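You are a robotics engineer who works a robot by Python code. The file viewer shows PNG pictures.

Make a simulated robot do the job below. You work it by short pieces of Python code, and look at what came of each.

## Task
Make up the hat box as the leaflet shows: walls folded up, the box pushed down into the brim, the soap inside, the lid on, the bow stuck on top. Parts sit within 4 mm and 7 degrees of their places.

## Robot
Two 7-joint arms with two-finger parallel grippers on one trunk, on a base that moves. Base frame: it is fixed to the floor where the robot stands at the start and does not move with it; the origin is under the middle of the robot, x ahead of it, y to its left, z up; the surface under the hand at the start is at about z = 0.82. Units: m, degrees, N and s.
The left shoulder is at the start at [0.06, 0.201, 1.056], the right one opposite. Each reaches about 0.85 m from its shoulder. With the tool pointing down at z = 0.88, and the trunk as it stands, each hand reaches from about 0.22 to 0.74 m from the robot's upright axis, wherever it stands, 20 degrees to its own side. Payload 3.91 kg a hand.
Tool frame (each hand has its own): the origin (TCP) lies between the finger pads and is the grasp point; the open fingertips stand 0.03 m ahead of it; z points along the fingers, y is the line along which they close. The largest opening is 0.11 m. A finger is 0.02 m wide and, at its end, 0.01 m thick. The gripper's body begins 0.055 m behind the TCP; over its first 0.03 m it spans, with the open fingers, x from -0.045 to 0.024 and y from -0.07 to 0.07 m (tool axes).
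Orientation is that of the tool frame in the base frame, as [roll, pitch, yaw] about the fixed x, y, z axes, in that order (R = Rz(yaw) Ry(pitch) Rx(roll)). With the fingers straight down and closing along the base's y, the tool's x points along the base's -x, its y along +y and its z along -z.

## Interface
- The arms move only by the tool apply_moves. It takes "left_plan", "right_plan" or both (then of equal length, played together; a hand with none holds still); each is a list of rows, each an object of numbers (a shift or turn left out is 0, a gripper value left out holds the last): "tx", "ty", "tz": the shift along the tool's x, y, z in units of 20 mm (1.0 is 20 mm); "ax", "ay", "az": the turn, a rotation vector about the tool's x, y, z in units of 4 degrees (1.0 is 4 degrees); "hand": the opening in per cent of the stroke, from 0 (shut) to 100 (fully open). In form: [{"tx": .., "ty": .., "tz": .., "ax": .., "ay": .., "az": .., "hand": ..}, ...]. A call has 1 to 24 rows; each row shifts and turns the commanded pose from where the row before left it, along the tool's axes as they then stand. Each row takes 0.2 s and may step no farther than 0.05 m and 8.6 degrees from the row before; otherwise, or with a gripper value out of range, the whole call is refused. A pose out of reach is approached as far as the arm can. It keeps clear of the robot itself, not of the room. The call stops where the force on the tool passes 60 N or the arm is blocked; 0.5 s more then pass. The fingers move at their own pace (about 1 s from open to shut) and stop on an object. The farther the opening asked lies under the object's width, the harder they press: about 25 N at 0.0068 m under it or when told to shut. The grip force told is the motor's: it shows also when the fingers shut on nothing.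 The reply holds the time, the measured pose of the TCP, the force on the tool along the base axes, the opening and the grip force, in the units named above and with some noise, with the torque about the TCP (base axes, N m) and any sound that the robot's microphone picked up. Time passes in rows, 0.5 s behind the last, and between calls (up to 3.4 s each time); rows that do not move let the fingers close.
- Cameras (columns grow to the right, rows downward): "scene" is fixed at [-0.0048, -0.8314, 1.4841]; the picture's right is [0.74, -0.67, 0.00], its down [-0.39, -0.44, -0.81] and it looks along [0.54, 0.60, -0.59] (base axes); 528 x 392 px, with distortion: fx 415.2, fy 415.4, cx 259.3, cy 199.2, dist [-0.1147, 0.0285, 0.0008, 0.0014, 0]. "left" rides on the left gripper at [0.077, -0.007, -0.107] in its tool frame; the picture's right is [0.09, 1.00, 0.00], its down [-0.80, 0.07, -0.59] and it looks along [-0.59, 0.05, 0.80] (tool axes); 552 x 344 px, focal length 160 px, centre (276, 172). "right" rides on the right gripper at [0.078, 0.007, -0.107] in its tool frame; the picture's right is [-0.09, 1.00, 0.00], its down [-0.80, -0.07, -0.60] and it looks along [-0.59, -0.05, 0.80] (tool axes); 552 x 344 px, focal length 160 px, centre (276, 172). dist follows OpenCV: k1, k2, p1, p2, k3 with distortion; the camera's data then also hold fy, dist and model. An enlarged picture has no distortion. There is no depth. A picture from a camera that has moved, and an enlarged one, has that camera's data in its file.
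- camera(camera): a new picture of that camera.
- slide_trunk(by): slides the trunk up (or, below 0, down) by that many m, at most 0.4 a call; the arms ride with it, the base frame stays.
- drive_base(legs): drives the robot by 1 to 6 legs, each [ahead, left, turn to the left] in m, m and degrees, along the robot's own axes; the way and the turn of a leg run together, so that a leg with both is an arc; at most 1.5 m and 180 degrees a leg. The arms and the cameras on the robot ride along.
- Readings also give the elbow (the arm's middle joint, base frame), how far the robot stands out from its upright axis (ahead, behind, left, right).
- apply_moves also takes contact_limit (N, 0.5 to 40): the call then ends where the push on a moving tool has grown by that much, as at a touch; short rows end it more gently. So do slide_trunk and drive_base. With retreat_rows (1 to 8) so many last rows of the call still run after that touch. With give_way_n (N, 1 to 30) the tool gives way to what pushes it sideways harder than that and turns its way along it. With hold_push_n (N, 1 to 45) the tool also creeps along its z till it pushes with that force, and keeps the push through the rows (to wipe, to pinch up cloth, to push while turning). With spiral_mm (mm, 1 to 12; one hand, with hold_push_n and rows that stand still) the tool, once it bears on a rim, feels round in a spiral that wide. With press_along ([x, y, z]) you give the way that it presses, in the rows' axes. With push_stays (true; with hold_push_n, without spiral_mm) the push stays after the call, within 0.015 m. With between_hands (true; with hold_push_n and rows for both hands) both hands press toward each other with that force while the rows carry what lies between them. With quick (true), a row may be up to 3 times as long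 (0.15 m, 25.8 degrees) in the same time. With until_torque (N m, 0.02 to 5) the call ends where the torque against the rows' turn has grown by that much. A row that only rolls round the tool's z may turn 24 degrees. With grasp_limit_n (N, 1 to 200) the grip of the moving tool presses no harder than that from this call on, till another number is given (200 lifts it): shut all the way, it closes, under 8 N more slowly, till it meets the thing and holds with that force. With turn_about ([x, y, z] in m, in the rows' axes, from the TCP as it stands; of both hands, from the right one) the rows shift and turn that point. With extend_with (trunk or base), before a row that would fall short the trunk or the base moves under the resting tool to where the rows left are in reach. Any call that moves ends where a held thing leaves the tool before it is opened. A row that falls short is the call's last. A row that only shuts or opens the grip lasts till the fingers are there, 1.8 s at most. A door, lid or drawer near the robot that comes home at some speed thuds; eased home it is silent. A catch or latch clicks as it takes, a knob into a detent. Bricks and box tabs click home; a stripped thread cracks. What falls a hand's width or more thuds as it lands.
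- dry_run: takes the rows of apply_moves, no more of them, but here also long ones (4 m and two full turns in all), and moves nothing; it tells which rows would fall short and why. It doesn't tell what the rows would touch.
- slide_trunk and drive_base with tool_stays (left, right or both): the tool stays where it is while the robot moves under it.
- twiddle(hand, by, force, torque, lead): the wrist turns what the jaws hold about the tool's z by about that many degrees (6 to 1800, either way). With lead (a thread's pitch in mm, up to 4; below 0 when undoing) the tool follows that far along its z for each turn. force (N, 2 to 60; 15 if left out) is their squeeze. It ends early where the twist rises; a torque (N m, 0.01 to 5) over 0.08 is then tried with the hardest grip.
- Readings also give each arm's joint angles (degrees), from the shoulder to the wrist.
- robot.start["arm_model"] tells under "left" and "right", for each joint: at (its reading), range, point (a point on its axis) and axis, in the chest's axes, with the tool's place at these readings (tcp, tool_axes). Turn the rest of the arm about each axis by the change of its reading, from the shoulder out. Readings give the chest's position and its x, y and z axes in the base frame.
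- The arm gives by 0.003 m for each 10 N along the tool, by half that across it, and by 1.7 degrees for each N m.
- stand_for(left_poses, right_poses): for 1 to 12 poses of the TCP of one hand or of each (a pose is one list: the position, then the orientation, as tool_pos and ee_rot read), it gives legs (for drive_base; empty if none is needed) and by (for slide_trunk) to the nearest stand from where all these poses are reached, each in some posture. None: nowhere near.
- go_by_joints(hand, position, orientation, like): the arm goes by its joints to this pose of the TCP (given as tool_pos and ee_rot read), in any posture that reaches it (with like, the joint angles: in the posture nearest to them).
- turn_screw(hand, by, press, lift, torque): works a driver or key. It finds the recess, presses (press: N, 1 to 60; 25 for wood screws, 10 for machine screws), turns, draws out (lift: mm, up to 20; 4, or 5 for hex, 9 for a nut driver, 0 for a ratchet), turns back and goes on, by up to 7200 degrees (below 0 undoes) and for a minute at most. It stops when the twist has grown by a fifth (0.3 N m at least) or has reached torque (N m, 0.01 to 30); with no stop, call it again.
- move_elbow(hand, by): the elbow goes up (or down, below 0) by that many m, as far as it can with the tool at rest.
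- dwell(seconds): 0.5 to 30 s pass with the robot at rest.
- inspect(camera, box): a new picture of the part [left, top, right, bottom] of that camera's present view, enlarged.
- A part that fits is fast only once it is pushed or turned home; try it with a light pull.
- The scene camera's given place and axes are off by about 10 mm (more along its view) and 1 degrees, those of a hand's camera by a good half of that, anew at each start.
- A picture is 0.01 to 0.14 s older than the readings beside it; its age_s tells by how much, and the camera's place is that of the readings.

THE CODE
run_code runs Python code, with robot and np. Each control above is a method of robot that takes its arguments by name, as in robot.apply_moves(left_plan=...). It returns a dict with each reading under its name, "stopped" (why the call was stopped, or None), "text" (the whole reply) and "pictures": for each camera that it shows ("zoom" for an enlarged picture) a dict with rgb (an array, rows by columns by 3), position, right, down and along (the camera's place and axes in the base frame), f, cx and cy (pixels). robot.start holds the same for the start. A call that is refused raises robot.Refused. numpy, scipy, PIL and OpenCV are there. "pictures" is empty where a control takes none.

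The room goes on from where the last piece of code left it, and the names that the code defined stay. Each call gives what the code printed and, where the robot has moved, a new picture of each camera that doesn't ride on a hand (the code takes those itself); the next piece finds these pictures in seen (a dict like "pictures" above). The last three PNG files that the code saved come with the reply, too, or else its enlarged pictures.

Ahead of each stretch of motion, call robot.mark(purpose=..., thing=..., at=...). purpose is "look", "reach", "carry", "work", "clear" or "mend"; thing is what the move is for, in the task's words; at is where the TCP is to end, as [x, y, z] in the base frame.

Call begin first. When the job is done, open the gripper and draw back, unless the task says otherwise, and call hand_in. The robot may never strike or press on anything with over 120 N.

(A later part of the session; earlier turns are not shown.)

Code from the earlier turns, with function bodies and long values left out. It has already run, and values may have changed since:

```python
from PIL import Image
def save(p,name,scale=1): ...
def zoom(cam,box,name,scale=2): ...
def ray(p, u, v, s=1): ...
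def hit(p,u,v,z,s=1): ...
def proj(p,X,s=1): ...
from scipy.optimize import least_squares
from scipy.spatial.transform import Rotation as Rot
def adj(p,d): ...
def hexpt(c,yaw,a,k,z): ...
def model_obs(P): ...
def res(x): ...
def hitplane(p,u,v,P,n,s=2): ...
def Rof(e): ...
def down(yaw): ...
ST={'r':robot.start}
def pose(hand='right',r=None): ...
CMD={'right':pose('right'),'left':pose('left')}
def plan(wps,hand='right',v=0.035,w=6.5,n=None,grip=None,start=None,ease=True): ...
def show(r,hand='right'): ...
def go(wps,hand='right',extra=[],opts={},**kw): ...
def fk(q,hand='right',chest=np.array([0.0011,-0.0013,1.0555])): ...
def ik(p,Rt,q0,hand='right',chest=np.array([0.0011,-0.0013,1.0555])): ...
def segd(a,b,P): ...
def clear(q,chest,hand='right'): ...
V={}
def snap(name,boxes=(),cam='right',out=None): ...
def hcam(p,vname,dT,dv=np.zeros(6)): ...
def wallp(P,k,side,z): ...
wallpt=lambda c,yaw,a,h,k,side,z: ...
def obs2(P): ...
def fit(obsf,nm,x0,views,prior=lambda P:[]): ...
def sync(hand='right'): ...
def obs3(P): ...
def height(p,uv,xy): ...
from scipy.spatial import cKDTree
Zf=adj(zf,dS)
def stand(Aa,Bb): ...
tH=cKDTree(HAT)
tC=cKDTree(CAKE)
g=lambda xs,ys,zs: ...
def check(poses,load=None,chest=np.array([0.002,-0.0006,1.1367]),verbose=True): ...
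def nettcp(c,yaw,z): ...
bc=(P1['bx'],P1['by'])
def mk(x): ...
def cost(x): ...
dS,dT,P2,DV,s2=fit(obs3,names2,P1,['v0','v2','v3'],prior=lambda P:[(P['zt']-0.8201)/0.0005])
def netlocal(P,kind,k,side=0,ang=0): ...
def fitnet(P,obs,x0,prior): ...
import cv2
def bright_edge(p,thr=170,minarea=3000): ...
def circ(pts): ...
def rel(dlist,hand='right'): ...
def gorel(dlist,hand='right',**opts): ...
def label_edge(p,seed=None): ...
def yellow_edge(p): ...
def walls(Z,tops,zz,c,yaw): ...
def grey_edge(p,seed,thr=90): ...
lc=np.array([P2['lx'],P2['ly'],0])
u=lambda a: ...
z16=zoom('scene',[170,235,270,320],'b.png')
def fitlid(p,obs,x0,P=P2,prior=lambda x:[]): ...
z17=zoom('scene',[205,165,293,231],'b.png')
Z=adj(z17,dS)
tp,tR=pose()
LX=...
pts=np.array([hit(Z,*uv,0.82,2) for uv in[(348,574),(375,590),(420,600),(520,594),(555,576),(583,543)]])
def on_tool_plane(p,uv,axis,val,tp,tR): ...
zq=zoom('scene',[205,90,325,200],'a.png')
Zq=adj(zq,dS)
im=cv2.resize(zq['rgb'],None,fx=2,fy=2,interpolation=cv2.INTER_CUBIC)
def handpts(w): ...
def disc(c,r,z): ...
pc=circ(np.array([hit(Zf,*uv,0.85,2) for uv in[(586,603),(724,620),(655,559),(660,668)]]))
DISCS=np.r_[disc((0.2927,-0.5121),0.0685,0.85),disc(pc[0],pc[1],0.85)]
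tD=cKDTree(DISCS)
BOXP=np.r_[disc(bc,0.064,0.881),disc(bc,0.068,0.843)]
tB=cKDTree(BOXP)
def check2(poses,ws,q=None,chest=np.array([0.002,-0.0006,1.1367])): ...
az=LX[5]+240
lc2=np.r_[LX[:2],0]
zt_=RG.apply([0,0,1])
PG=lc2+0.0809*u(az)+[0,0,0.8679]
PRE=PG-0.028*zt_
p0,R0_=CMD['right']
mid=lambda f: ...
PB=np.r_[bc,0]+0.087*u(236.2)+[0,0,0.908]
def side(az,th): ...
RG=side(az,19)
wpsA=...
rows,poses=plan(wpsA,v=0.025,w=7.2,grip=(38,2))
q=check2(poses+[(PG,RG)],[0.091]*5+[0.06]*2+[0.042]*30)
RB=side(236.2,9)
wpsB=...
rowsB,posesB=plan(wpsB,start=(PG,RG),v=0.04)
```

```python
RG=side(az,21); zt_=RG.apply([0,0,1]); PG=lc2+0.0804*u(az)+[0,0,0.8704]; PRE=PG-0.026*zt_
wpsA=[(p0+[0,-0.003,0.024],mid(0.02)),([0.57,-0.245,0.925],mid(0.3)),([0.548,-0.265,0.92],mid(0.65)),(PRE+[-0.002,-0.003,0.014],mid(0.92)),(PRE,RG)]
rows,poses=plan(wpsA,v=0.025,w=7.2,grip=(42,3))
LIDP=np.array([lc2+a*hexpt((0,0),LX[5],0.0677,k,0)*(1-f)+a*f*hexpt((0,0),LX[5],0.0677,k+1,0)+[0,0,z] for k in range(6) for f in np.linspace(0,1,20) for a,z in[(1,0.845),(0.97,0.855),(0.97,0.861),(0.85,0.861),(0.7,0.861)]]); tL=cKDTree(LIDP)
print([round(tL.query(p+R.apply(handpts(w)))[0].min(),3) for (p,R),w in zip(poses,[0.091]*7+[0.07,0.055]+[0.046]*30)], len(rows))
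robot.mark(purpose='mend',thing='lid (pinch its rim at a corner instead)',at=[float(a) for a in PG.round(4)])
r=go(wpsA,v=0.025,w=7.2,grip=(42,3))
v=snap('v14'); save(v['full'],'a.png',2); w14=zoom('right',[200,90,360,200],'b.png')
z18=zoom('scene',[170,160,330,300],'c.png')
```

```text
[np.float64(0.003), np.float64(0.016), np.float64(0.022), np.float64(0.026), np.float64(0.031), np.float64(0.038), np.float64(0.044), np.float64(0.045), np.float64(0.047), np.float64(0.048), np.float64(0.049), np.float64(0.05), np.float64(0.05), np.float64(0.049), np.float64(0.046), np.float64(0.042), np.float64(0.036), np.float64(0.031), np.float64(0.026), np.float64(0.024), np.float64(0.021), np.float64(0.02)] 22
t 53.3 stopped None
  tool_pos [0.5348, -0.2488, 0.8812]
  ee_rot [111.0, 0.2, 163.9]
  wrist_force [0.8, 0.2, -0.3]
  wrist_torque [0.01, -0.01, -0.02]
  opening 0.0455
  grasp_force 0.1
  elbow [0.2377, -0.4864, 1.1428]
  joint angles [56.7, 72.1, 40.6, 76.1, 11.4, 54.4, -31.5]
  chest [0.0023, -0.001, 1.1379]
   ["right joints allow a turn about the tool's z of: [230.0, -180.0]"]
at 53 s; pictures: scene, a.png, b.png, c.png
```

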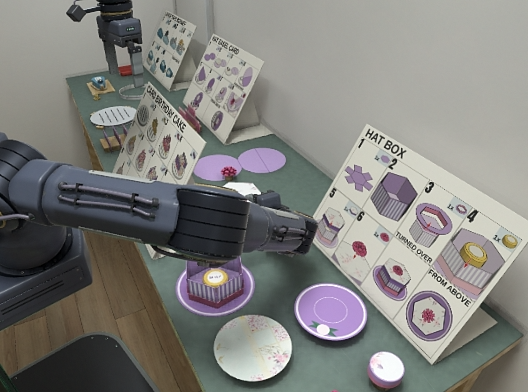

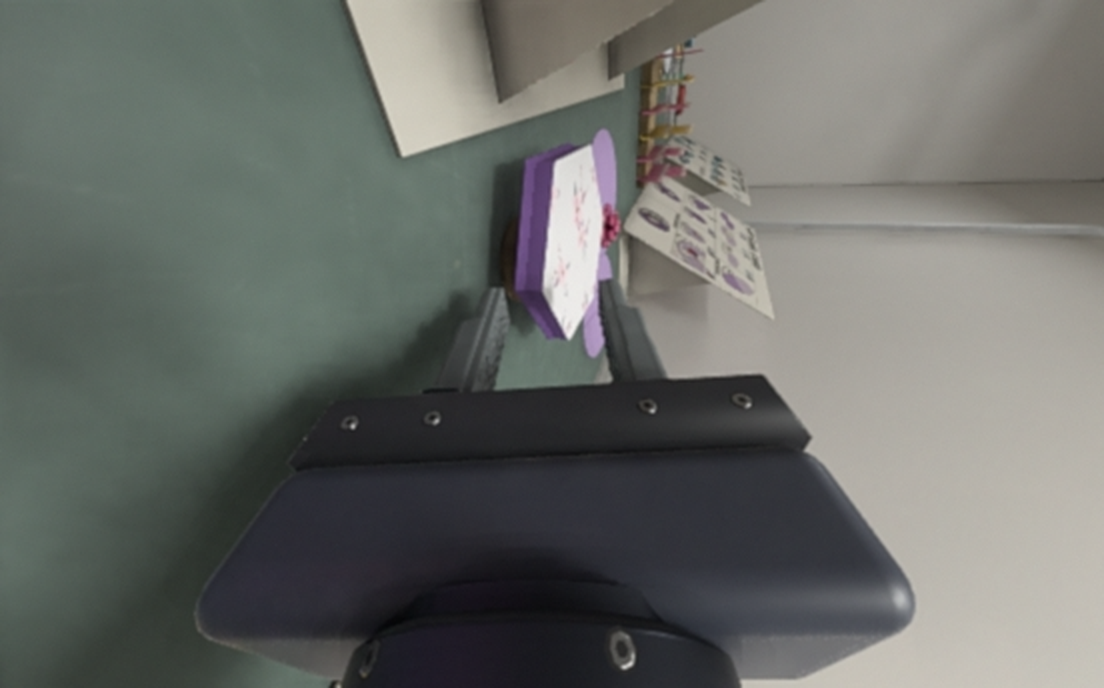

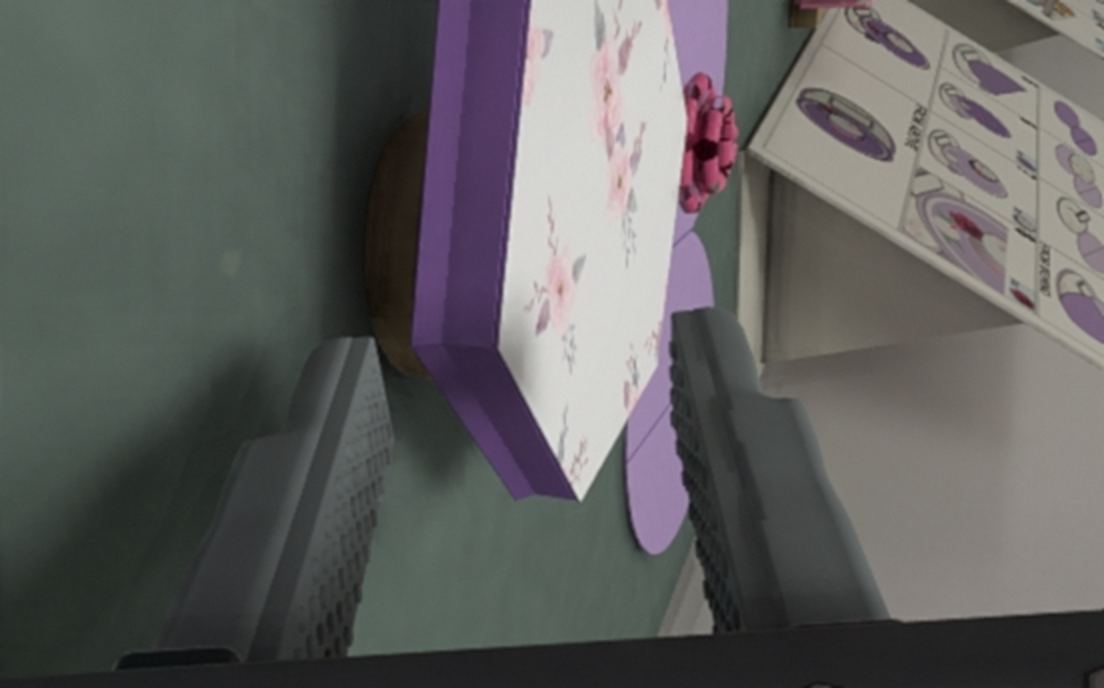

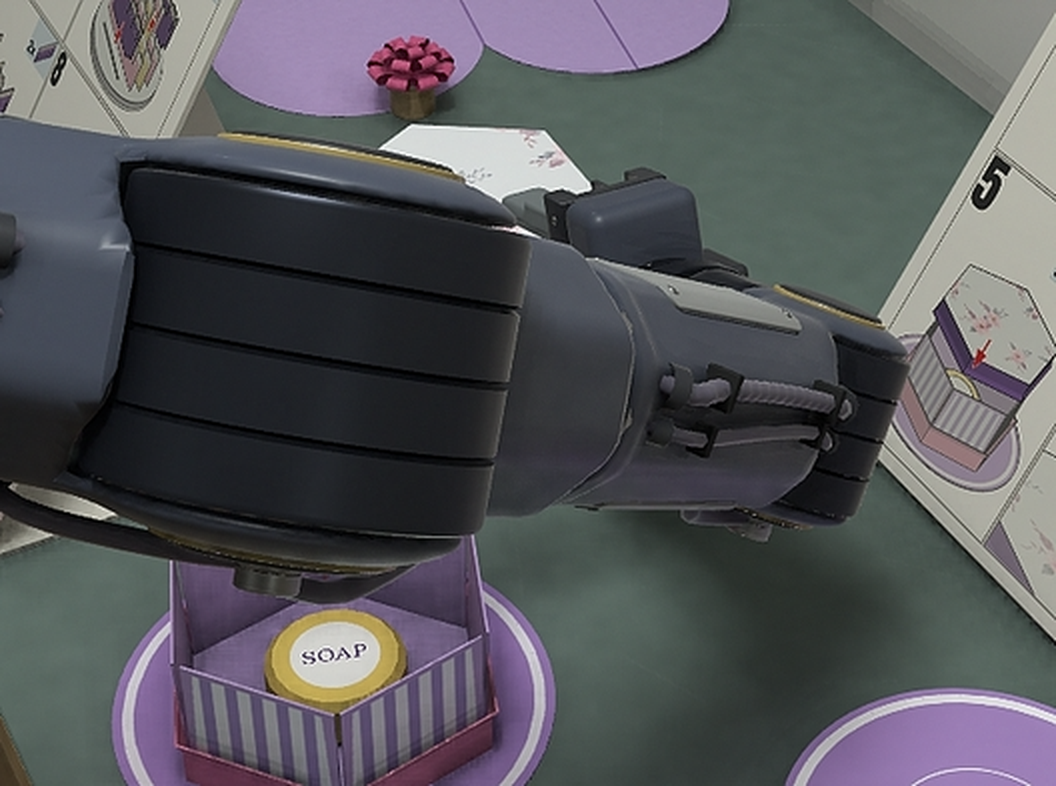

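```python
for vn in('v0','v2','v3','v9','v11','v14'):
    tp,tR=V[vn]['pose']; p=V[vn]['full']; print(vn,tR.inv().apply(p['position']-tp),tR.inv().apply(p['along']))
H=hcam(w14,'v14',dT); HF=hcam(V['v14']['full'],'v14',dT); tp,tR=pose()
x=fitlid(H,[(H,4,0,(497,347)),(H,4,1,(413,346)),(H,5,0,(581,502)),(H,5,1,(517,500)),(HF,3,0,(554,161)),(HF,3,1,(526,159)),(HF,2,0,(592,143))],LX.copy(),prior=lambda x:x[3:5]/0.5)
Rl=Rot.from_euler('xyz',x[3:6],degrees=True)
for nm,xx in(('hand',x),('scene',LX)):
    Rl=Rot.from_euler('xyz',xx[3:6],degrees=True)
    print(nm,'flare vertex in tool',tR.inv().apply(xx[:3]+Rl.apply(hexpt((0,0),0,P2['la2'],4,-0.0159))-tp),'top vertex',tR.inv().apply(xx[:3]+Rl.apply(hexpt((0,0),0,P2['la'],4,0))-tp))
print('cmd',CMD['right'][0], 'table by hand cam', x[2]-0.0412)
```

```text
v0 [ 0.0778  0.0078 -0.1065] [-0.5918 -0.0509  0.8045]
v2 [ 0.0765  0.0073 -0.1066] [-0.5921 -0.0542  0.804 ]
v3 [ 0.0783  0.0065 -0.1062] [-0.5947 -0.0533  0.8022]
v9 [ 0.0779  0.0072 -0.1047] [-0.5919 -0.053   0.8042]
v11 [ 0.0773  0.0056 -0.1071] [-0.591  -0.0506  0.805 ]
v14 [ 0.0774  0.0058 -0.106 ] [-0.592  -0.0524  0.8042]
[ 0.5632 -0.1498  0.86    0.0516 -0.0462 14.1401] rms 0.81
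hand flare vertex in tool [-0.     -0.0221  0.0463] top vertex [-0.0001 -0.0064  0.0426]
scene flare vertex in tool [-0.0006 -0.021   0.0459] top vertex [-0.0006 -0.0054  0.0424]
cmd [ 0.5349 -0.2504  0.8797] table by hand cam 0.8187748337320636
at 53 s; pictures: none, as the robot has not moved
```

```python
p,R=CMD['right']
r=go([(p+R.apply([0,-0.0022,0.008]),R),(p+R.apply([0,-0.0022,0.0255]),R)],n=5)
w15=zoom('right',[200,90,360,200],'a.png')
```

```text
t 54.6 stopped None
  tool_pos [0.5404, -0.2273, 0.8693]
  ee_rot [110.8, 0.2, 163.9]
  wrist_force [-0.3, 0.3, 0.1]
  wrist_torque [0.01, 0.01, 0.0]
  opening 0.0455
  grasp_force 0.1
  elbow [0.2473, -0.4833, 1.1313]
  joint angles [54.8, 74.3, 40.3, 76.2, 11.5, 51.6, -31.9]
  chest [0.0024, -0.001, 1.138]
   ["right joints allow a turn about the tool's z of: [230.0, -180.0]"]
at 55 s; pictures: scene, a.png
```

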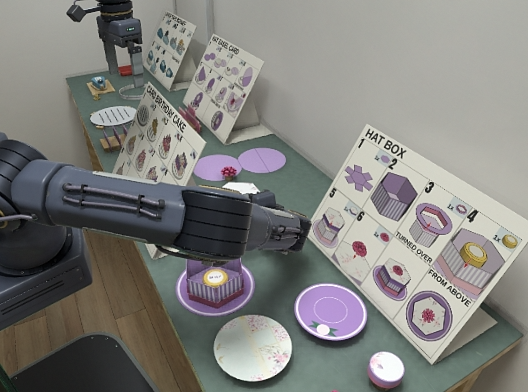

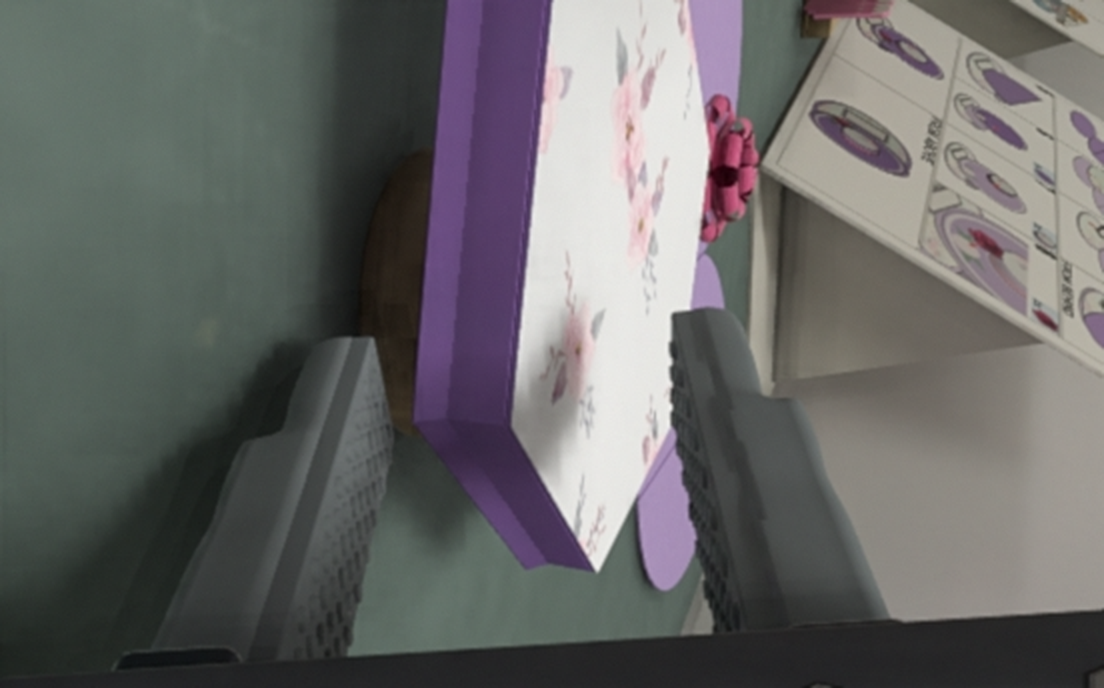

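```python
_tp,_tR=V['v0']['pose']
CT={k:np.mean([V[vn]['pose'][1].inv().apply(V[vn]['full'][k]) for vn in V],0) for k in('right','down','along')}
def tcam(p):
    q=dict(p); q.update(CT); q['position']=np.array([0.0777,0.007,-0.1066]); return adj(q,dT)
T=tcam(w15); vx=hitplane(T,414,420,np.zeros(3),np.array([1.,0,0])); print('flare vertex',vx,'top',hitplane(T,511,427,np.zeros(3),np.array([1.,0,0])))
print('finger tip corners',[hitplane(T,*uv,np.array([s_*0.0093,0,0]),np.array([1.,0,0])) for s_,uv in[(1,(373,338)),(-1,(394,432)),(1,(673,314))]])
if 0.016<vx[2]<0.023:
    r=robot.apply_moves(right_plan=[dict(hand=0),dict()],grasp_limit_n=15); ST['r']=r; show(r)
    w15=zoom('right',[200,40,400,200],'a.png')
```

```text
flare vertex [ 0.     -0.0178  0.0205] top [ 0.     -0.0024  0.0162]
finger tip corners [array([ 0.0093, -0.024 ,  0.0313]), array([-0.0093, -0.0241,  0.0326]), array([0.0093, 0.0237, 0.0308])]
t 56.9 stopped None
  tool_pos [0.5402, -0.2275, 0.8693]
  ee_rot [110.3, 0.3, 163.8]
  wrist_force [0.1, 0.1, 0.8]
  wrist_torque [0.13, -0.03, -0.09]
  opening 0.0184
  grasp_force 14.8
  elbow [0.2466, -0.4822, 1.1332]
  joint angles [55.1, 74.6, 40.6, 76.1, 11.6, 51.7, -32.2]
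  chest [0.0024, -0.0011, 1.138]
   ["right joints allow a turn about the tool's z of: [230.0, -180.0]"]
at 57 s; pictures: scene, a.png
```

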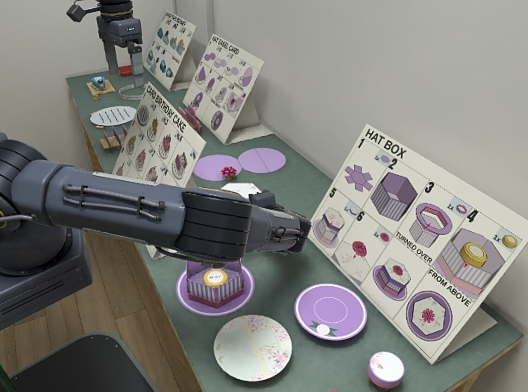

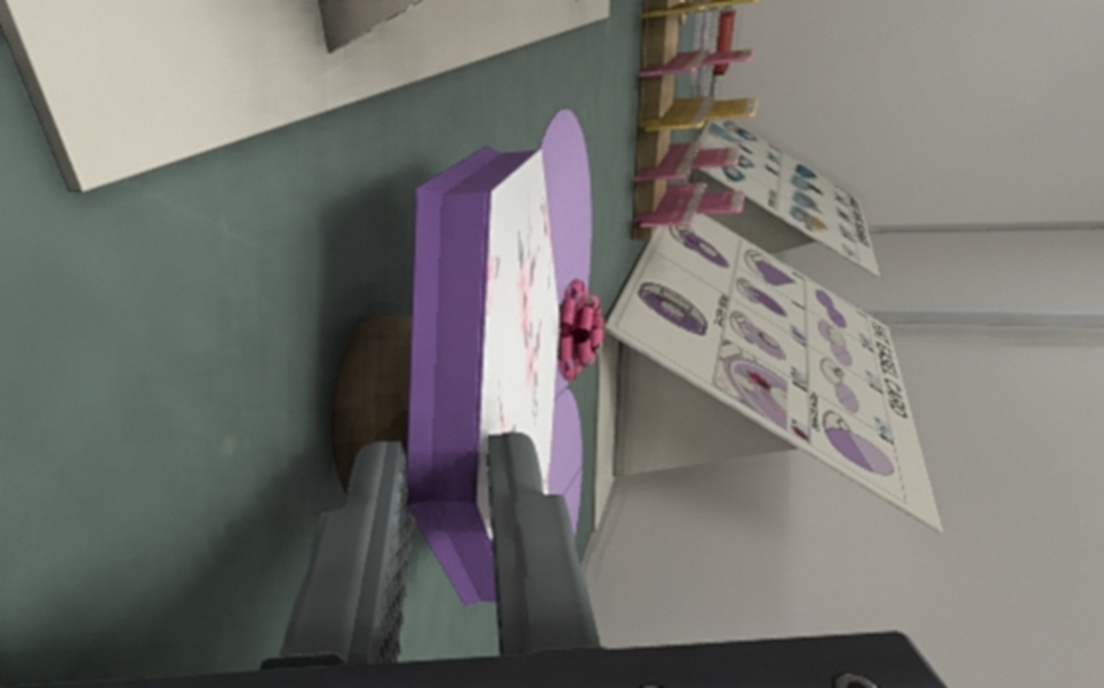

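```python
robot.mark(purpose='carry',thing='lid, onto the box',at=[0.298,-0.405,0.908])
p,R=CMD['right']; M=p+R.apply([0,0,0.03])
def atM(Mp,Rr_): return (np.array(Mp)-Rr_.apply([0,0,0.03]),Rr_)
wps=[atM(M+[0,0,0.02],side(az,10)),atM(M+[-0.002,-0.004,0.058],side(az,8))]
rows,poses=plan(wps,v=0.012,w=3.5); check2(poses,[0.018]*30)
r=go(wps,v=0.012,w=3.5)
v=snap('v15'); w16=zoom('right',[200,40,400,200],'a.png')
z18=zoom('scene',[190,140,300,225],'c.png')
```

```text
pos | hat cake table discs box | fore-cake fore-hat
[ 0.541 -0.228  0.869] [0.066 0.064 0.014 0.055 0.016 0.162 0.103] [ 55.  76.  41.  75.  12.  53. -32.] 0.0 [ 0.25 -0.48  1.12]
[ 0.541 -0.229  0.871] [0.065 0.065 0.013 0.043 0.012 0.164 0.099] [ 56.  77.  42.  74.  13.  55. -34.] 0.0 [ 0.24 -0.48  1.11]
[ 0.541 -0.229  0.875] [0.065 0.066 0.013 0.033 0.009 0.166 0.096] [ 57.  79.  43.  72.  14.  58. -35.] 0.0 [ 0.24 -0.49  1.1 ]
[ 0.541 -0.23   0.881] [0.066 0.068 0.016 0.028 0.01  0.168 0.094] [ 58.  80.  44.  72.  14.  59. -35.] 0.0 [ 0.24 -0.49  1.1 ]
[ 0.541 -0.23   0.887] [0.068 0.07  0.021 0.03  0.015 0.169 0.096] [ 58.  79.  45.  72.  15.  60. -35.] 0.0 [ 0.24 -0.49  1.1 ]
[ 0.54  -0.231  0.896] [0.072 0.072 0.029 0.034 0.022 0.171 0.099] [ 58.  79.  45.  73.  15.  60. -35.] 0.0 [ 0.23 -0.49  1.1 ]
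[ 0.54  -0.232  0.907] [0.077 0.075 0.039 0.043 0.031 0.174 0.104] [ 59.  77.  46.  74.  16.  60. -34.] 0.0 [ 0.23 -0.49  1.11]
[ 0.539 -0.233  0.916] [0.082 0.077 0.048 0.05  0.039 0.176 0.108] [ 59.  76.  46.  75.  16.  60. -34.] 0.0 [ 0.23 -0.49  1.12]
[ 0.539 -0.234  0.92 ] [0.084 0.079 0.052 0.054 0.043 0.177 0.111] [ 59.  76.  47.  75.  16.  60. -34.] 0.0 [ 0.23 -0.49  1.12]
t 59.1 stopped None
  tool_pos [0.5369, -0.2332, 0.9212]
  ee_rot [98.0, 0.2, 163.9]
  wrist_force [0.3, 1.1, -0.5]
  wrist_torque [-0.06, -0.01, 0.01]
  opening 0.0158
  grasp_force 13.7
  elbow [0.2275, -0.4937, 1.1214]
  joint angles [59.4, 75.4, 46.6, 76.2, 16.5, 59.7, -34.1]
  chest [0.0024, -0.0011, 1.138]
   ["right joints allow a turn about the tool's z of: [230.0, -180.0]"]
at 59 s; pictures: scene, a.png, c.png
```

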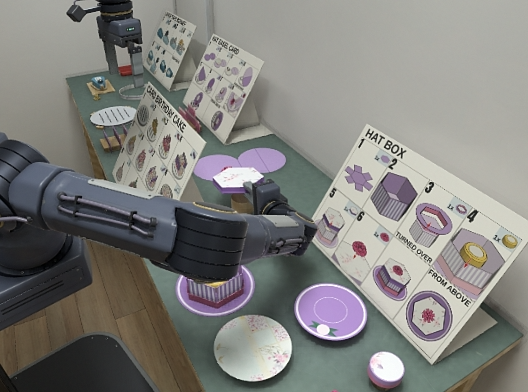

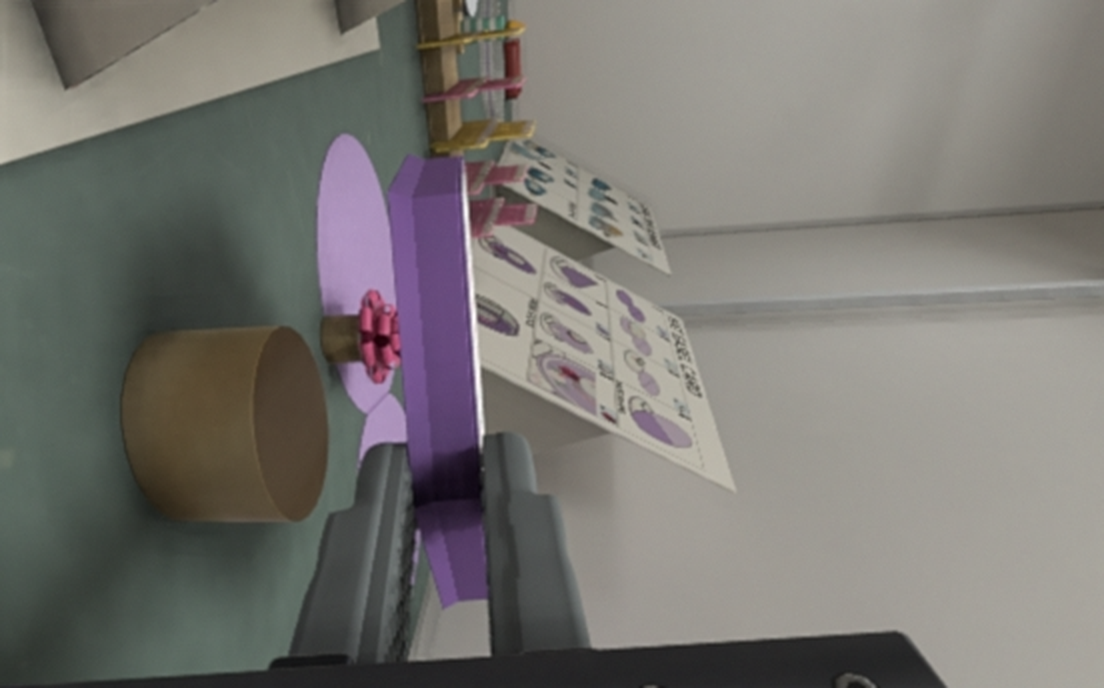

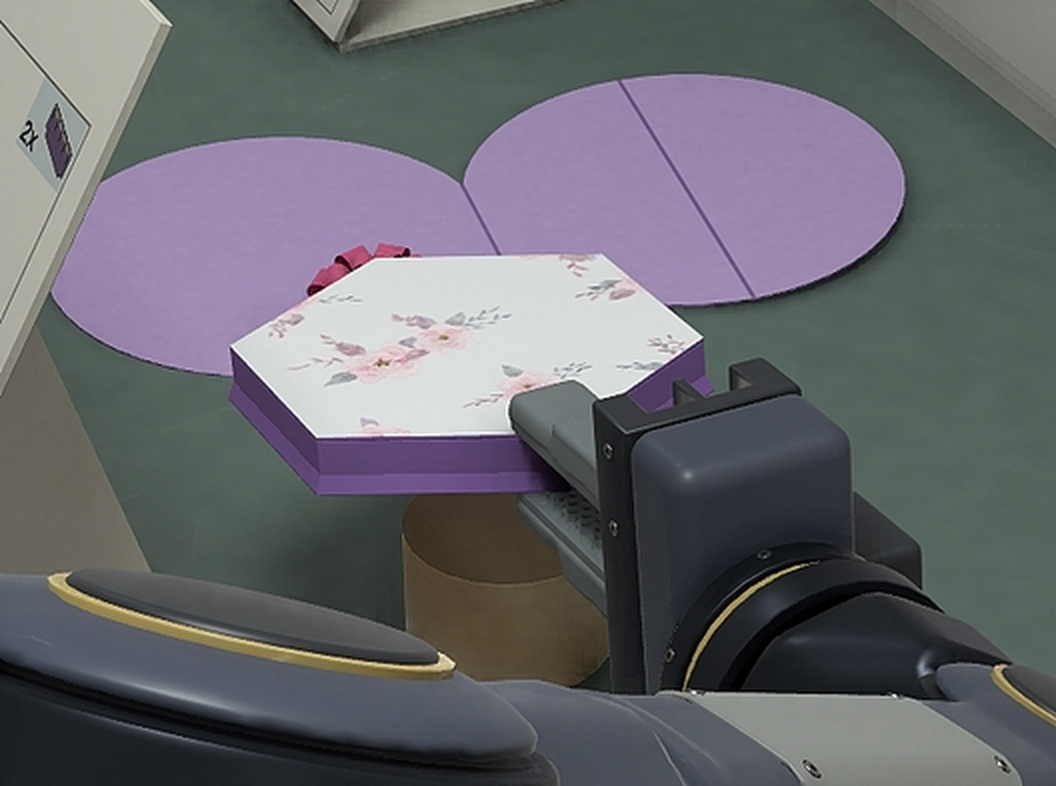

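```python
Z=adj(z18,dS); tp,tR=pose(); T=tcam(w16)
def world_cam(T,tp,tR):
    q=dict(T); q['position']=tp+tR.apply(T['position'])
    for k in('right','down','along'): q[k]=tR.apply(T[k])
    return q
H=world_cam(T,tp,tR)
obS=[(Z,1,0,(374,258)),(Z,0,0,(601,253)),(Z,5,0,(705,339)),(Z,3,0,(317,438)),(Z,2,0,(231,347)),(Z,3,1,(317,495)),(Z,2,1,(229,398))]
obH=[(H,4,1,(415,503)),(H,3,1,(389,196)),(H,3,0,(466,193)),(H,2,1,(406,155)),(H,2,0,(463,158)),(H,5,1,(445,607))]
for ob in(obS,obH,obS+obH):
    x=fitlid(None,ob,np.r_[0.56,-0.155,0.915,-8,2,14]); Rl=Rot.from_euler('xyz',x[3:6],degrees=True)
    cT=tR.inv().apply(x[:3]-tp); RT=tR.inv()*Rl
    print(' centre in tool',cT,'normal',RT.apply([0,0,1]),'vertex dir',RT.apply(hexpt((0,0),0,1,4,0)),'flare vertex',cT+RT.apply(hexpt((0,0),0,P2['la2'],4,-0.0159)))
    if ob is obH: cTH,RTH=cT,RT
```

```text
[ 0.562  -0.1532  0.9177 -6.5401  3.629  13.7565] rms 0.76
 centre in tool [-0.0019  0.0082  0.0834] normal [-0.0013  1.     -0.0092] vertex dir [-0.0014 -0.0092 -1.    ] flare vertex [-0.002  -0.0083  0.0158]
[ 0.5632 -0.148   0.9169 -7.058   3.8854 13.603 ] rms 1.59
 centre in tool [-0.0016  0.0081  0.0889] normal [-0.001   1.      0.0009] vertex dir [ 0.0007  0.0009 -1.    ] flare vertex [-0.0016 -0.0077  0.0211]
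[ 0.5619 -0.1519  0.9175 -7.0341  3.7805 13.2388] rms 3.26
 centre in tool [-0.0014  0.0081  0.0847] normal [-0.0005  1.     -0.0004] vertex dir [ 0.0072 -0.0004 -1.    ] flare vertex [-0.0009 -0.0078  0.0169]
at 59 s; pictures: none, as the robot has not moved
```

```python
w17=zoom('right',[235,125,327,182],'a.png'); w18=zoom('right',[225,62,317,119],'b.png')
for xx in(-0.003,-0.0015,0): print(xx,hitplane(T,415,503,np.array([xx,0,0]),np.array([1.,0,0])))
```

```text
-0.003 [-0.003  -0.0083  0.0244]
-0.0015 [-0.0015 -0.008   0.0219]
0 [ 0.     -0.0077  0.0194]
at 59 s; pictures: a.png, b.png
```

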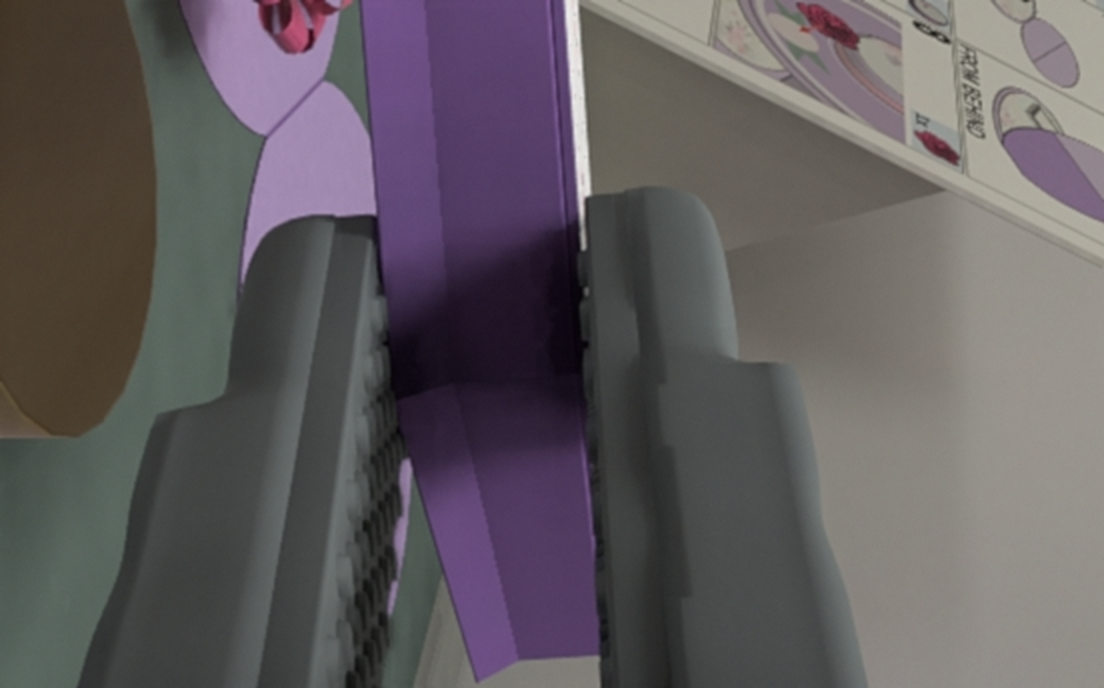

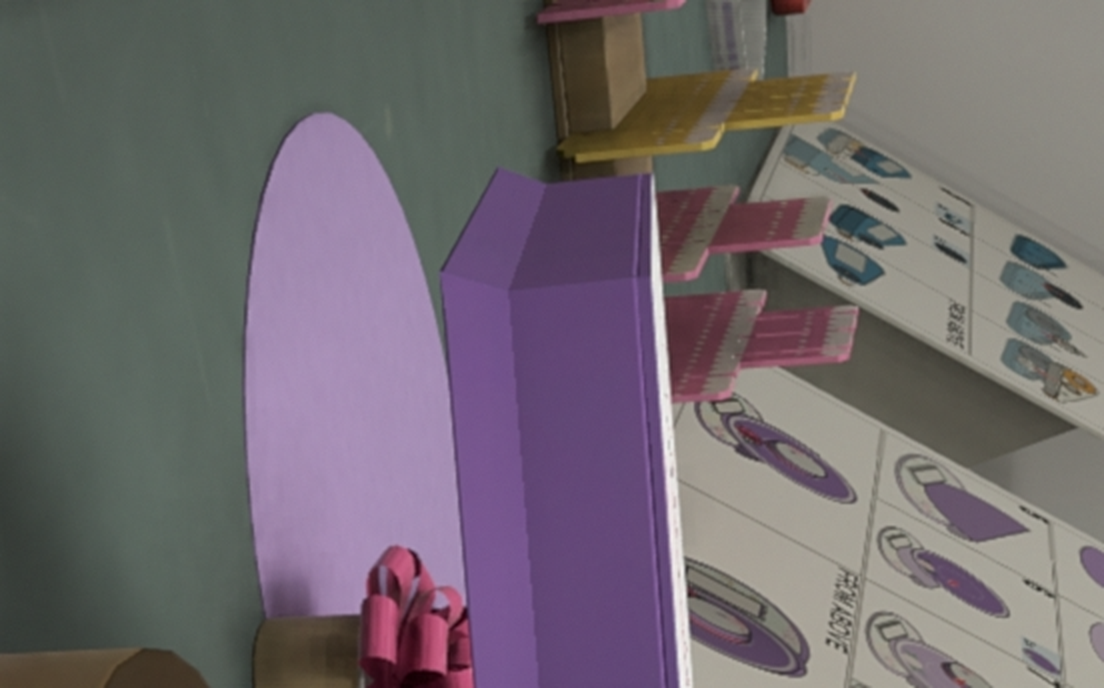

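```python
T7=tcam(w17);T8=tcam(w18)
RT0=Rot.from_matrix(np.c_[[0,0,0],[0,0,0],[0,0,0]]+np.eye(3))
obT=[(T7,4,1,(398,400)),(T7,5,1,(479,682)),(T8,3,1,(442,270)),(T8,3,0,(653,277)),(T8,2,1,(499,168)),(T8,2,0,(651,173))]
def lidpt(k,lev): return hexpt((0,0),0,P2['la'] if lev==0 else P2['la2'],k,0 if lev==0 else -0.0159)
def res(x,useS):
    RT=Rot.from_rotvec(x[3:6])*RTH; out=[]
    for q,k,lev,uv in obT: out+=list((proj(q,x[:3]+RT.apply(lidpt(k,lev)),2)-uv)/2)
    if useS:
        for q,k,lev,uv in obS: out+=list(proj(q,tp+x[6:9]+tR.apply(x[:3]+RT.apply(lidpt(k,lev))),2)-uv)
    return np.r_[out,x[6:9]/0.0015]
for useS in(0,1):
    s_=least_squares(res,np.r_[cTH,0,0,0,0,0,0],args=(useS,),x_scale='jac'); RT=Rot.from_rotvec(s_.x[3:6])*RTH; cT=s_.x[:3]
    print(s_.x,np.sqrt(np.mean(s_.fun**2)).round(2),'vertex dir',RT.apply(hexpt((0,0),0,1,4,0)),'normal',RT.apply([0,0,1]),'flare vertex',cT+RT.apply(lidpt(4,1)))
```

```text
[-0.001   0.0084  0.0862 -0.005   0.     -0.001   0.      0.      0.    ] 0.42 vertex dir [ 0.0007 -0.0041 -1.    ] normal [ 0.      1.     -0.0041] flare vertex [-0.0009 -0.0077  0.0185]
[-0.0009  0.0085  0.0862 -0.0068  0.0003 -0.0013  0.0008 -0.0021 -0.0005] 0.74 vertex dir [ 0.0003 -0.0059 -1.    ] normal [ 0.0003  1.     -0.0059] flare vertex [-0.0009 -0.0078  0.0185]
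at 59 s; pictures: none, as the robot has not moved
```

```python
C=np.array([0.3471,-0.3308,0.881]); azB=236.2; RB=side(azB,8)
Kt=cT+RT.apply(hexpt((0,0),0,0.0645,1,-0.011))
PH=C+0.0651*u(azB-180)-RB.apply(Kt); print('hooked TCP',PH,'near flare vertex',PH+RB.apply(cT+RT.apply(lidpt(4,1))),'far',PH+RB.apply(cT+RT.apply(lidpt(1,1))))
HOV=PH+0.004*u(azB-180)+[0,0,0.013]
LIDT=np.array([cT+RT.apply(lidpt(k,l)*(1-f)+f*lidpt(k+1,l)) for k in range(6) for l in(0,1) for f in np.linspace(0,1,8)])
wpsB=[([0.525,-0.29,0.94],side(az-2,8)),([0.465,-0.375,0.952],side(246,8)),([0.37,-0.41,0.952],side(239,8)),(HOV+[0.004,0,0.015],RB),(HOV,RB)]
rows,poses=plan(wpsB,v=0.028); check2(poses+[(PH,RB)],[0.016]*30)
print([(round(tC.query(p+R.apply(LIDT))[0].min(),3),round(tB.query(p+R.apply(LIDT))[0].min(),3)) for p,R in poses])
print(robot.dry_run(right_plan=rows)['text'])
```

```text
hooked TCP [ 0.2996 -0.4     0.9041] near flare vertex [ 0.31   -0.3861  0.8938] far [ 0.3847 -0.2746  0.8757]
pos | hat cake table discs box | fore-cake fore-hat
[ 0.538 -0.244  0.924] [0.084 0.081 0.056 0.058 0.047 0.187 0.113] [ 60.  75.  46.  75.  17.  61. -33.] 0.0 [ 0.22 -0.5   1.12]
[ 0.533 -0.264  0.932] [0.088 0.088 0.064 0.062 0.055 0.205 0.118] [ 62.  73.  47.  75.  17.  63. -33.] 0.0 [ 0.22 -0.5   1.13]
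[ 0.526 -0.288  0.94 ] [0.094 0.092 0.072 0.066 0.062 0.227 0.127] [ 64.  72.  47.  74.  17.  65. -33.] 0.0 [ 0.2  -0.51  1.14]
[ 0.516 -0.312  0.944] [0.101 0.1   0.076 0.067 0.066 0.249 0.137] [ 67.  70.  47.  74.  17.  67. -33.] 0.0 [ 0.19 -0.51  1.14]
[ 0.501 -0.336  0.948] [0.112 0.111 0.08  0.07  0.061 0.271 0.15 ] [ 70.  69.  47.  75.  18.  69. -33.] 0.0 [ 0.17 -0.52  1.15]
[ 0.484 -0.358  0.951] [0.125 0.124 0.083 0.062 0.058 0.292 0.167] [ 73.  67.  47.  76.  18.  71. -34.] 0.0 [ 0.15 -0.53  1.16]
[ 0.466 -0.375  0.952] [0.14  0.136 0.084 0.06  0.055 0.308 0.185] [ 77.  66.  48.  78.  18.  71. -35.] 0.0 [ 0.13 -0.53  1.16]
[ 0.444 -0.388  0.952] [0.158 0.145 0.084 0.059 0.053 0.322 0.206] [ 81.  65.  48.  80.  19.  71. -37.] 0.0 [ 0.11 -0.53  1.17]
[ 0.419 -0.399  0.952] [0.179 0.156 0.084 0.059 0.051 0.338 0.231] [ 85.  63.  48.  83.  19.  71. -38.] 0.0 [ 0.08 -0.54  1.18]
[ 0.392 -0.407  0.952] [0.202 0.167 0.084 0.055 0.048 0.35  0.258] [ 90.  62.  48.  87.  19.  71. -40.] 0.0 [ 0.06 -0.54  1.18]
[ 0.366 -0.41   0.952] [0.226 0.175 0.084 0.054 0.047 0.357 0.283] [ 95.  61.  48.  90.  20.  71. -43.] 0.0 [ 0.04 -0.53  1.19]
[ 0.337 -0.404  0.947] [0.252 0.177 0.08  0.05  0.042 0.359 0.312] [ 99.  60.  48.  95.  19.  70. -46.] 0.0 [ 0.01 -0.53  1.2 ]
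[ 0.312 -0.398  0.937] [0.274 0.175 0.07  0.04  0.033 0.36  0.334] [103.  60.  47.  98.  18.  69. -49.] 0.0 [-0.01 -0.53  1.2 ]
[ 0.303 -0.397  0.926] [0.278 0.176 0.058 0.028 0.023 0.362 0.338] [104.  61.  46.  98.  17.  69. -50.] 0.0 [-0.01 -0.53  1.19]
[ 0.302 -0.397  0.917] [0.277 0.176 0.049 0.019 0.014 0.361 0.337] [104.  63.  45.  97.  17.  69. -50.] 0.0 [-0.01 -0.53  1.18]
[ 0.3   -0.4    0.904] [0.275 0.18  0.036 0.006 0.002 0.364 0.334] [103.  64.  44.  95.  16.  69. -51.] 0.0 [-0.01 -0.53  1.17]
[(np.float64(0.043), np.float64(0.153)), (np.float64(0.046), np.float64(0.139)), (np.float64(0.048), np.float64(0.123)), (np.float64(0.047), np.float64(0.105)), (np.float64(0.044), np.float64(0.088)), (np.float64(0.039), np.float64(0.073)), (np.float64(0.038), np.float64(0.062)), (np.float64(0.044), np.float64(0.056)), (np.float64(0.055), np.float64(0.052)), (np.float64(0.064), np.float64(0.049)), (np.float64(0.068), np.float64(0.046)), (np.float64(0.067), np.float64(0.041)), (np.float64(0.072), np.float64(0.03)), (np.float64(0.077), np.float64(0.018)), (np.float64(0.078), np.float64(0.009))]
every row is in reach
at 59 s; pictures: scene
```

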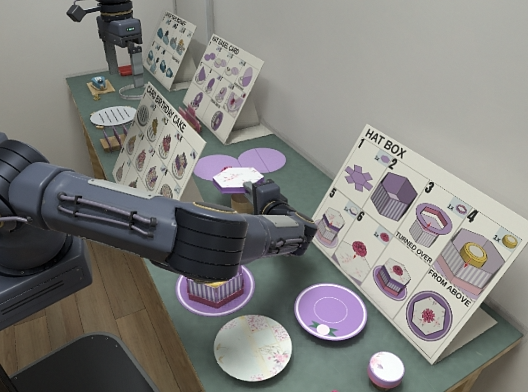

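```python
RB=side(azB,8.6); PH=C+0.0651*u(azB-180)-RB.apply(Kt); HOV=PH+0.004*u(azB-180)+[0,0,0.013]
wpsB[-2:]=[(HOV+[0.004,0,0.015],RB),(HOV,RB)]; print(PH,HOV)
r=go(wpsB,v=0.028)
v=snap('v16'); w19=zoom('right',[170,50,350,200],'a.png')
z19=zoom('scene',[165,220,275,320],'c.png')
```

```text
[ 0.2998 -0.3997  0.9056] [ 0.302  -0.3964  0.9186]
t 62.6 stopped None
  tool_pos [0.3009, -0.3972, 0.9175]
  ee_rot [98.1, 0.3, 146.3]
  wrist_force [-0.4, 0.4, -0.3]
  wrist_torque [-0.02, 0.01, -0.01]
  opening 0.0158
  grasp_force 14.0
  elbow [-0.0109, -0.528, 1.1918]
  joint angles [103.5, 61.6, 45.1, 97.7, 17.3, 68.9, -50.8]
  chest [0.0007, -0.002, 1.1362]
   ["right joints allow a turn about the tool's z of: [260.0, -180.0]"]
at 63 s; pictures: scene, a.png, c.png
```

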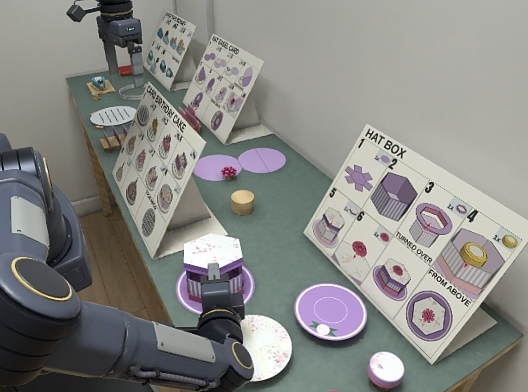

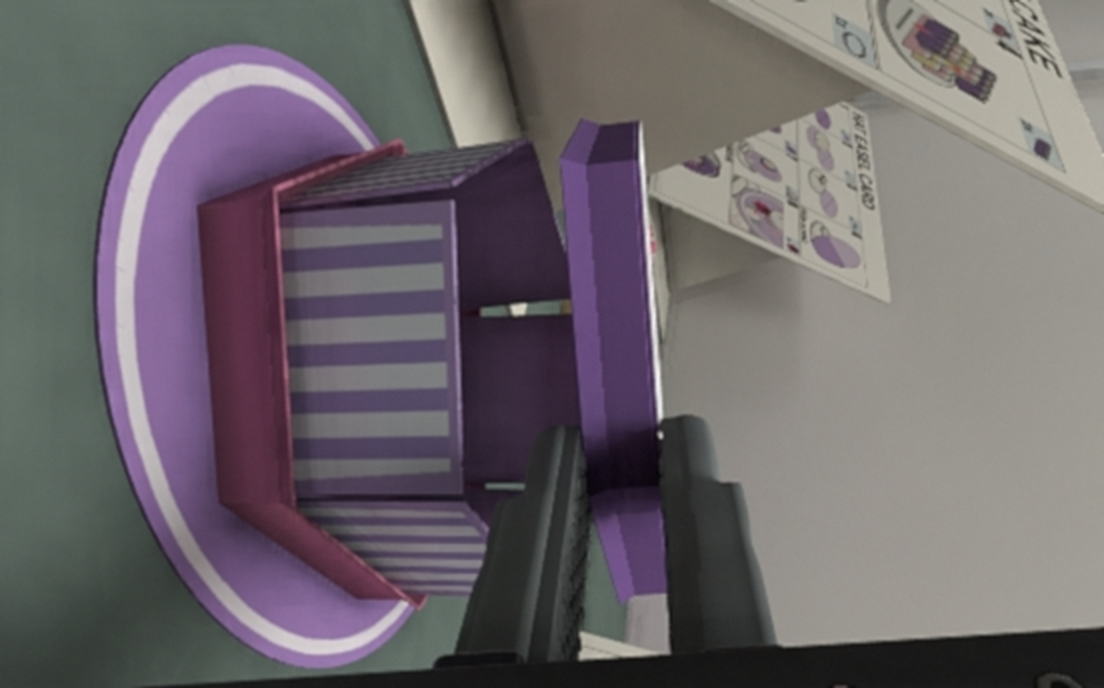

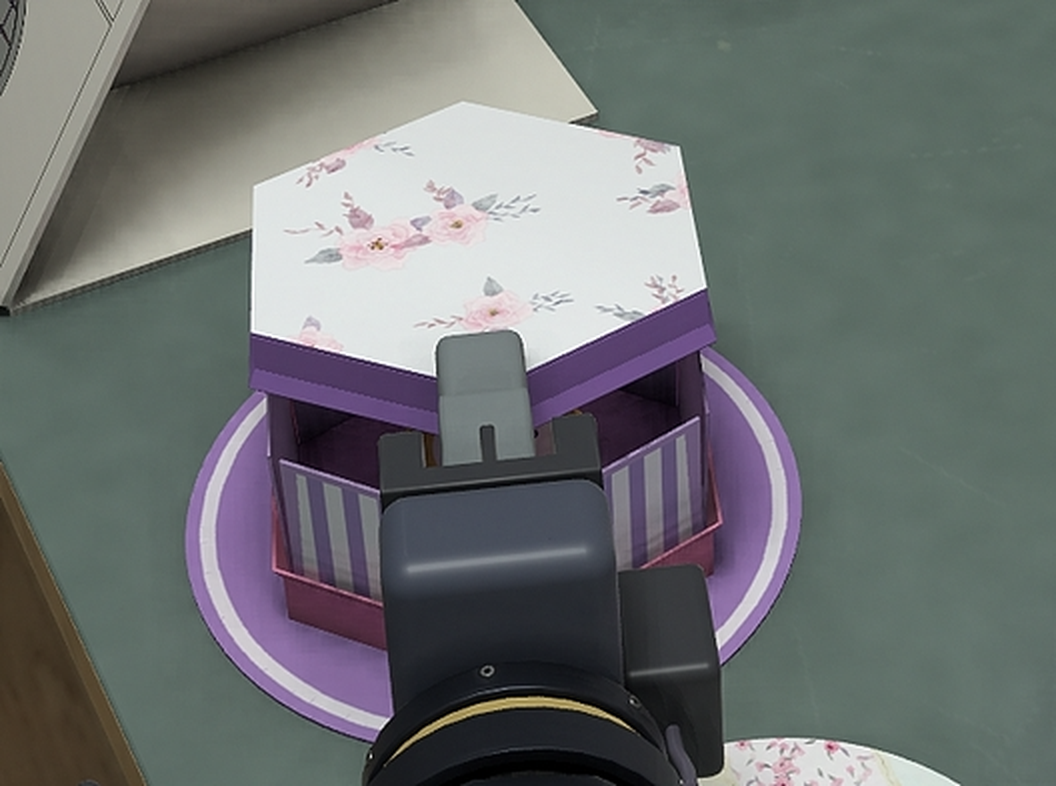

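```python
Z6=adj(z16,dS); Z=adj(z19,dS); T=tcam(w19); tp,tR=pose()
WT={nm:hit(Z6,*uv,0.881,2) for nm,uv in dict(w2a=(237,405),w2b=(489,484),w1b=(221,400),w1a=(221,208),w3a=(500,482),w3b=(727,354),w0a=(449,86),w0b=(228,191),w5b=(472,85),w5a=(703,148),w4a=(738,349),w4b=(709,162)).items()}
RIM={k:hexpt((0.3467,-0.3322),P2['byaw'],P2['ba'],k,0.8425) for k in range(6)}
def fittool(obBox,obLid,tp,tR):
    def res(x):
        R=Rot.from_rotvec(x[3:6])*tR; p=tp+x[:3]; out=[]
        for T,X,uv in obBox: out+=list((proj(T,R.inv().apply(X-p),2)-uv)/1.5)
        for Z,k,lev,uv in obLid: out+=list(proj(Z,p+R.apply(cT+RT.apply(lidpt(k,lev))),2)-uv)
        return np.r_[out,x[:3]/0.003,x[3:]/0.01]
    s=least_squares(res,np.zeros(6),x_scale='jac'); p=tp+s.x[:3]; R=Rot.from_rotvec(s.x[3:])*tR
    e=u(azB-180); l=u(azB-90)
    f=lambda X:np.round([(X-C)@e,(X-C)@l,X[2]-C[2]],4)
    print('d',s.x,'rms',np.sqrt(np.mean(s.fun**2)).round(2),'\n  knee',f(p+R.apply(Kt)),'far',f(p+R.apply(cT+RT.apply(lidpt(1,1)))),'near',f(p+R.apply(cT+RT.apply(lidpt(4,1)))),'left',f(p+R.apply(cT+RT.apply(lidpt(2,1)))),'right',f(p+R.apply(cT+RT.apply(lidpt(0,1)))))
    return p,R
obB=[(T,RIM[3],(275,186)),(T,RIM[4],(296,505)),(T,RIM[5],(426,603)),(T,RIM[2],(403,142)),(T,WT['w2a'],(454,201)),(T,WT['w2b'],(462,493)),(T,WT['w1b'],(453,187)),(T,WT['w1a'],(529,140))]
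obL=[(Z,1,0,(463,101)),(Z,0,0,(680,146)),(Z,5,0,(707,288)),(Z,3,0,(251,333)),(Z,2,0,(253,186)),(Z,3,1,(248,387)),(Z,5,1,(717,341))]
fittool(obB,[],tp,tR); fittool([],obL,tp,tR); pF,RF=fittool(obB,obL,tp,tR)
e=u(azB-180); l=u(azB-90)
print({k:np.round([(X-C)@e,(X-C)@l],4) for k,X in WT.items()})
```

```text
d [-0.0012 -0.002   0.0031 -0.0067  0.0132 -0.0029] rms 1.25 
  knee [0.0654 0.0002 0.0143] far [0.0679 0.0002 0.009 ] near [-0.0661  0.0004  0.029 ] left [0.0345 0.0589 0.0141] right [ 0.0343 -0.0584  0.0139]
d [ 0.0001 -0.001   0.0017  0.0033  0.0034 -0.0012] rms 0.41 
  knee [ 0.0673 -0.0001  0.015 ] far [ 0.0699 -0.0001  0.0097] near [-0.0644 -0.0001  0.0279] left [0.0363 0.0586 0.0142] right [ 0.0363 -0.0588  0.0143]
d [-0.     -0.0011  0.0022 -0.0019  0.0069 -0.0008] rms 1.38 
  knee [ 0.067  -0.      0.0145] far [ 0.0695 -0.      0.0092] near [-0.0647 -0.0001  0.0283] left [0.0359 0.0586 0.0139] right [ 0.036  -0.0587  0.0141]
{'w2a': array([-0.0341,  0.0528]), 'w2b': array([-0.0642,  0.0005]), 'w1b': array([-0.0321,  0.0562]), 'w1a': array([0.028 , 0.0559]), 'w3a': array([-0.064 , -0.0018]), 'w3b': array([-0.0338, -0.0533]), 'w0a': array([0.0626, 0.0022]), 'w0b': array([0.0335, 0.0543]), 'w5b': array([ 0.0622, -0.0032]), 'w5a': array([ 0.0327, -0.0552]), 'w4a': array([-0.0326, -0.0558]), 'w4b': array([ 0.0278, -0.0561])}
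at 63 s; pictures: none, as the robot has not moved
```

```python
dz=np.array([0,0,-1.])
r=gorel([e*0.0015+dz*0.002-l*0.0003,e*0.001+dz*0.003,dz*0.003,dz*0.003,dz*0.002,dz*0.001-e*0.001,-e*0.0015,-e*0.0015,-e*0.0008,0*e],contact_limit=3)
v=snap('v17'); w19=zoom('right',[170,50,350,200],'a.png')
z19=zoom('scene',[165,220,275,320],'c.png')
```

```text
t 64.7 stopped None
  tool_pos [0.2995, -0.3993, 0.9038]
  ee_rot [98.1, 0.3, 146.3]
  wrist_force [-0.3, -0.3, -0.5]
  wrist_torque [-0.04, 0.0, 0.02]
  opening 0.0158
  grasp_force 13.8
  elbow [-0.0069, -0.531, 1.1756]
  joint angles [102.9, 63.6, 44.0, 95.9, 16.5, 69.2, -51.5]
  chest [0.0006, -0.002, 1.1362]
   ["right joints allow a turn about the tool's z of: [260.0, -180.0]"]
at 65 s; pictures: scene, a.png, c.png
```

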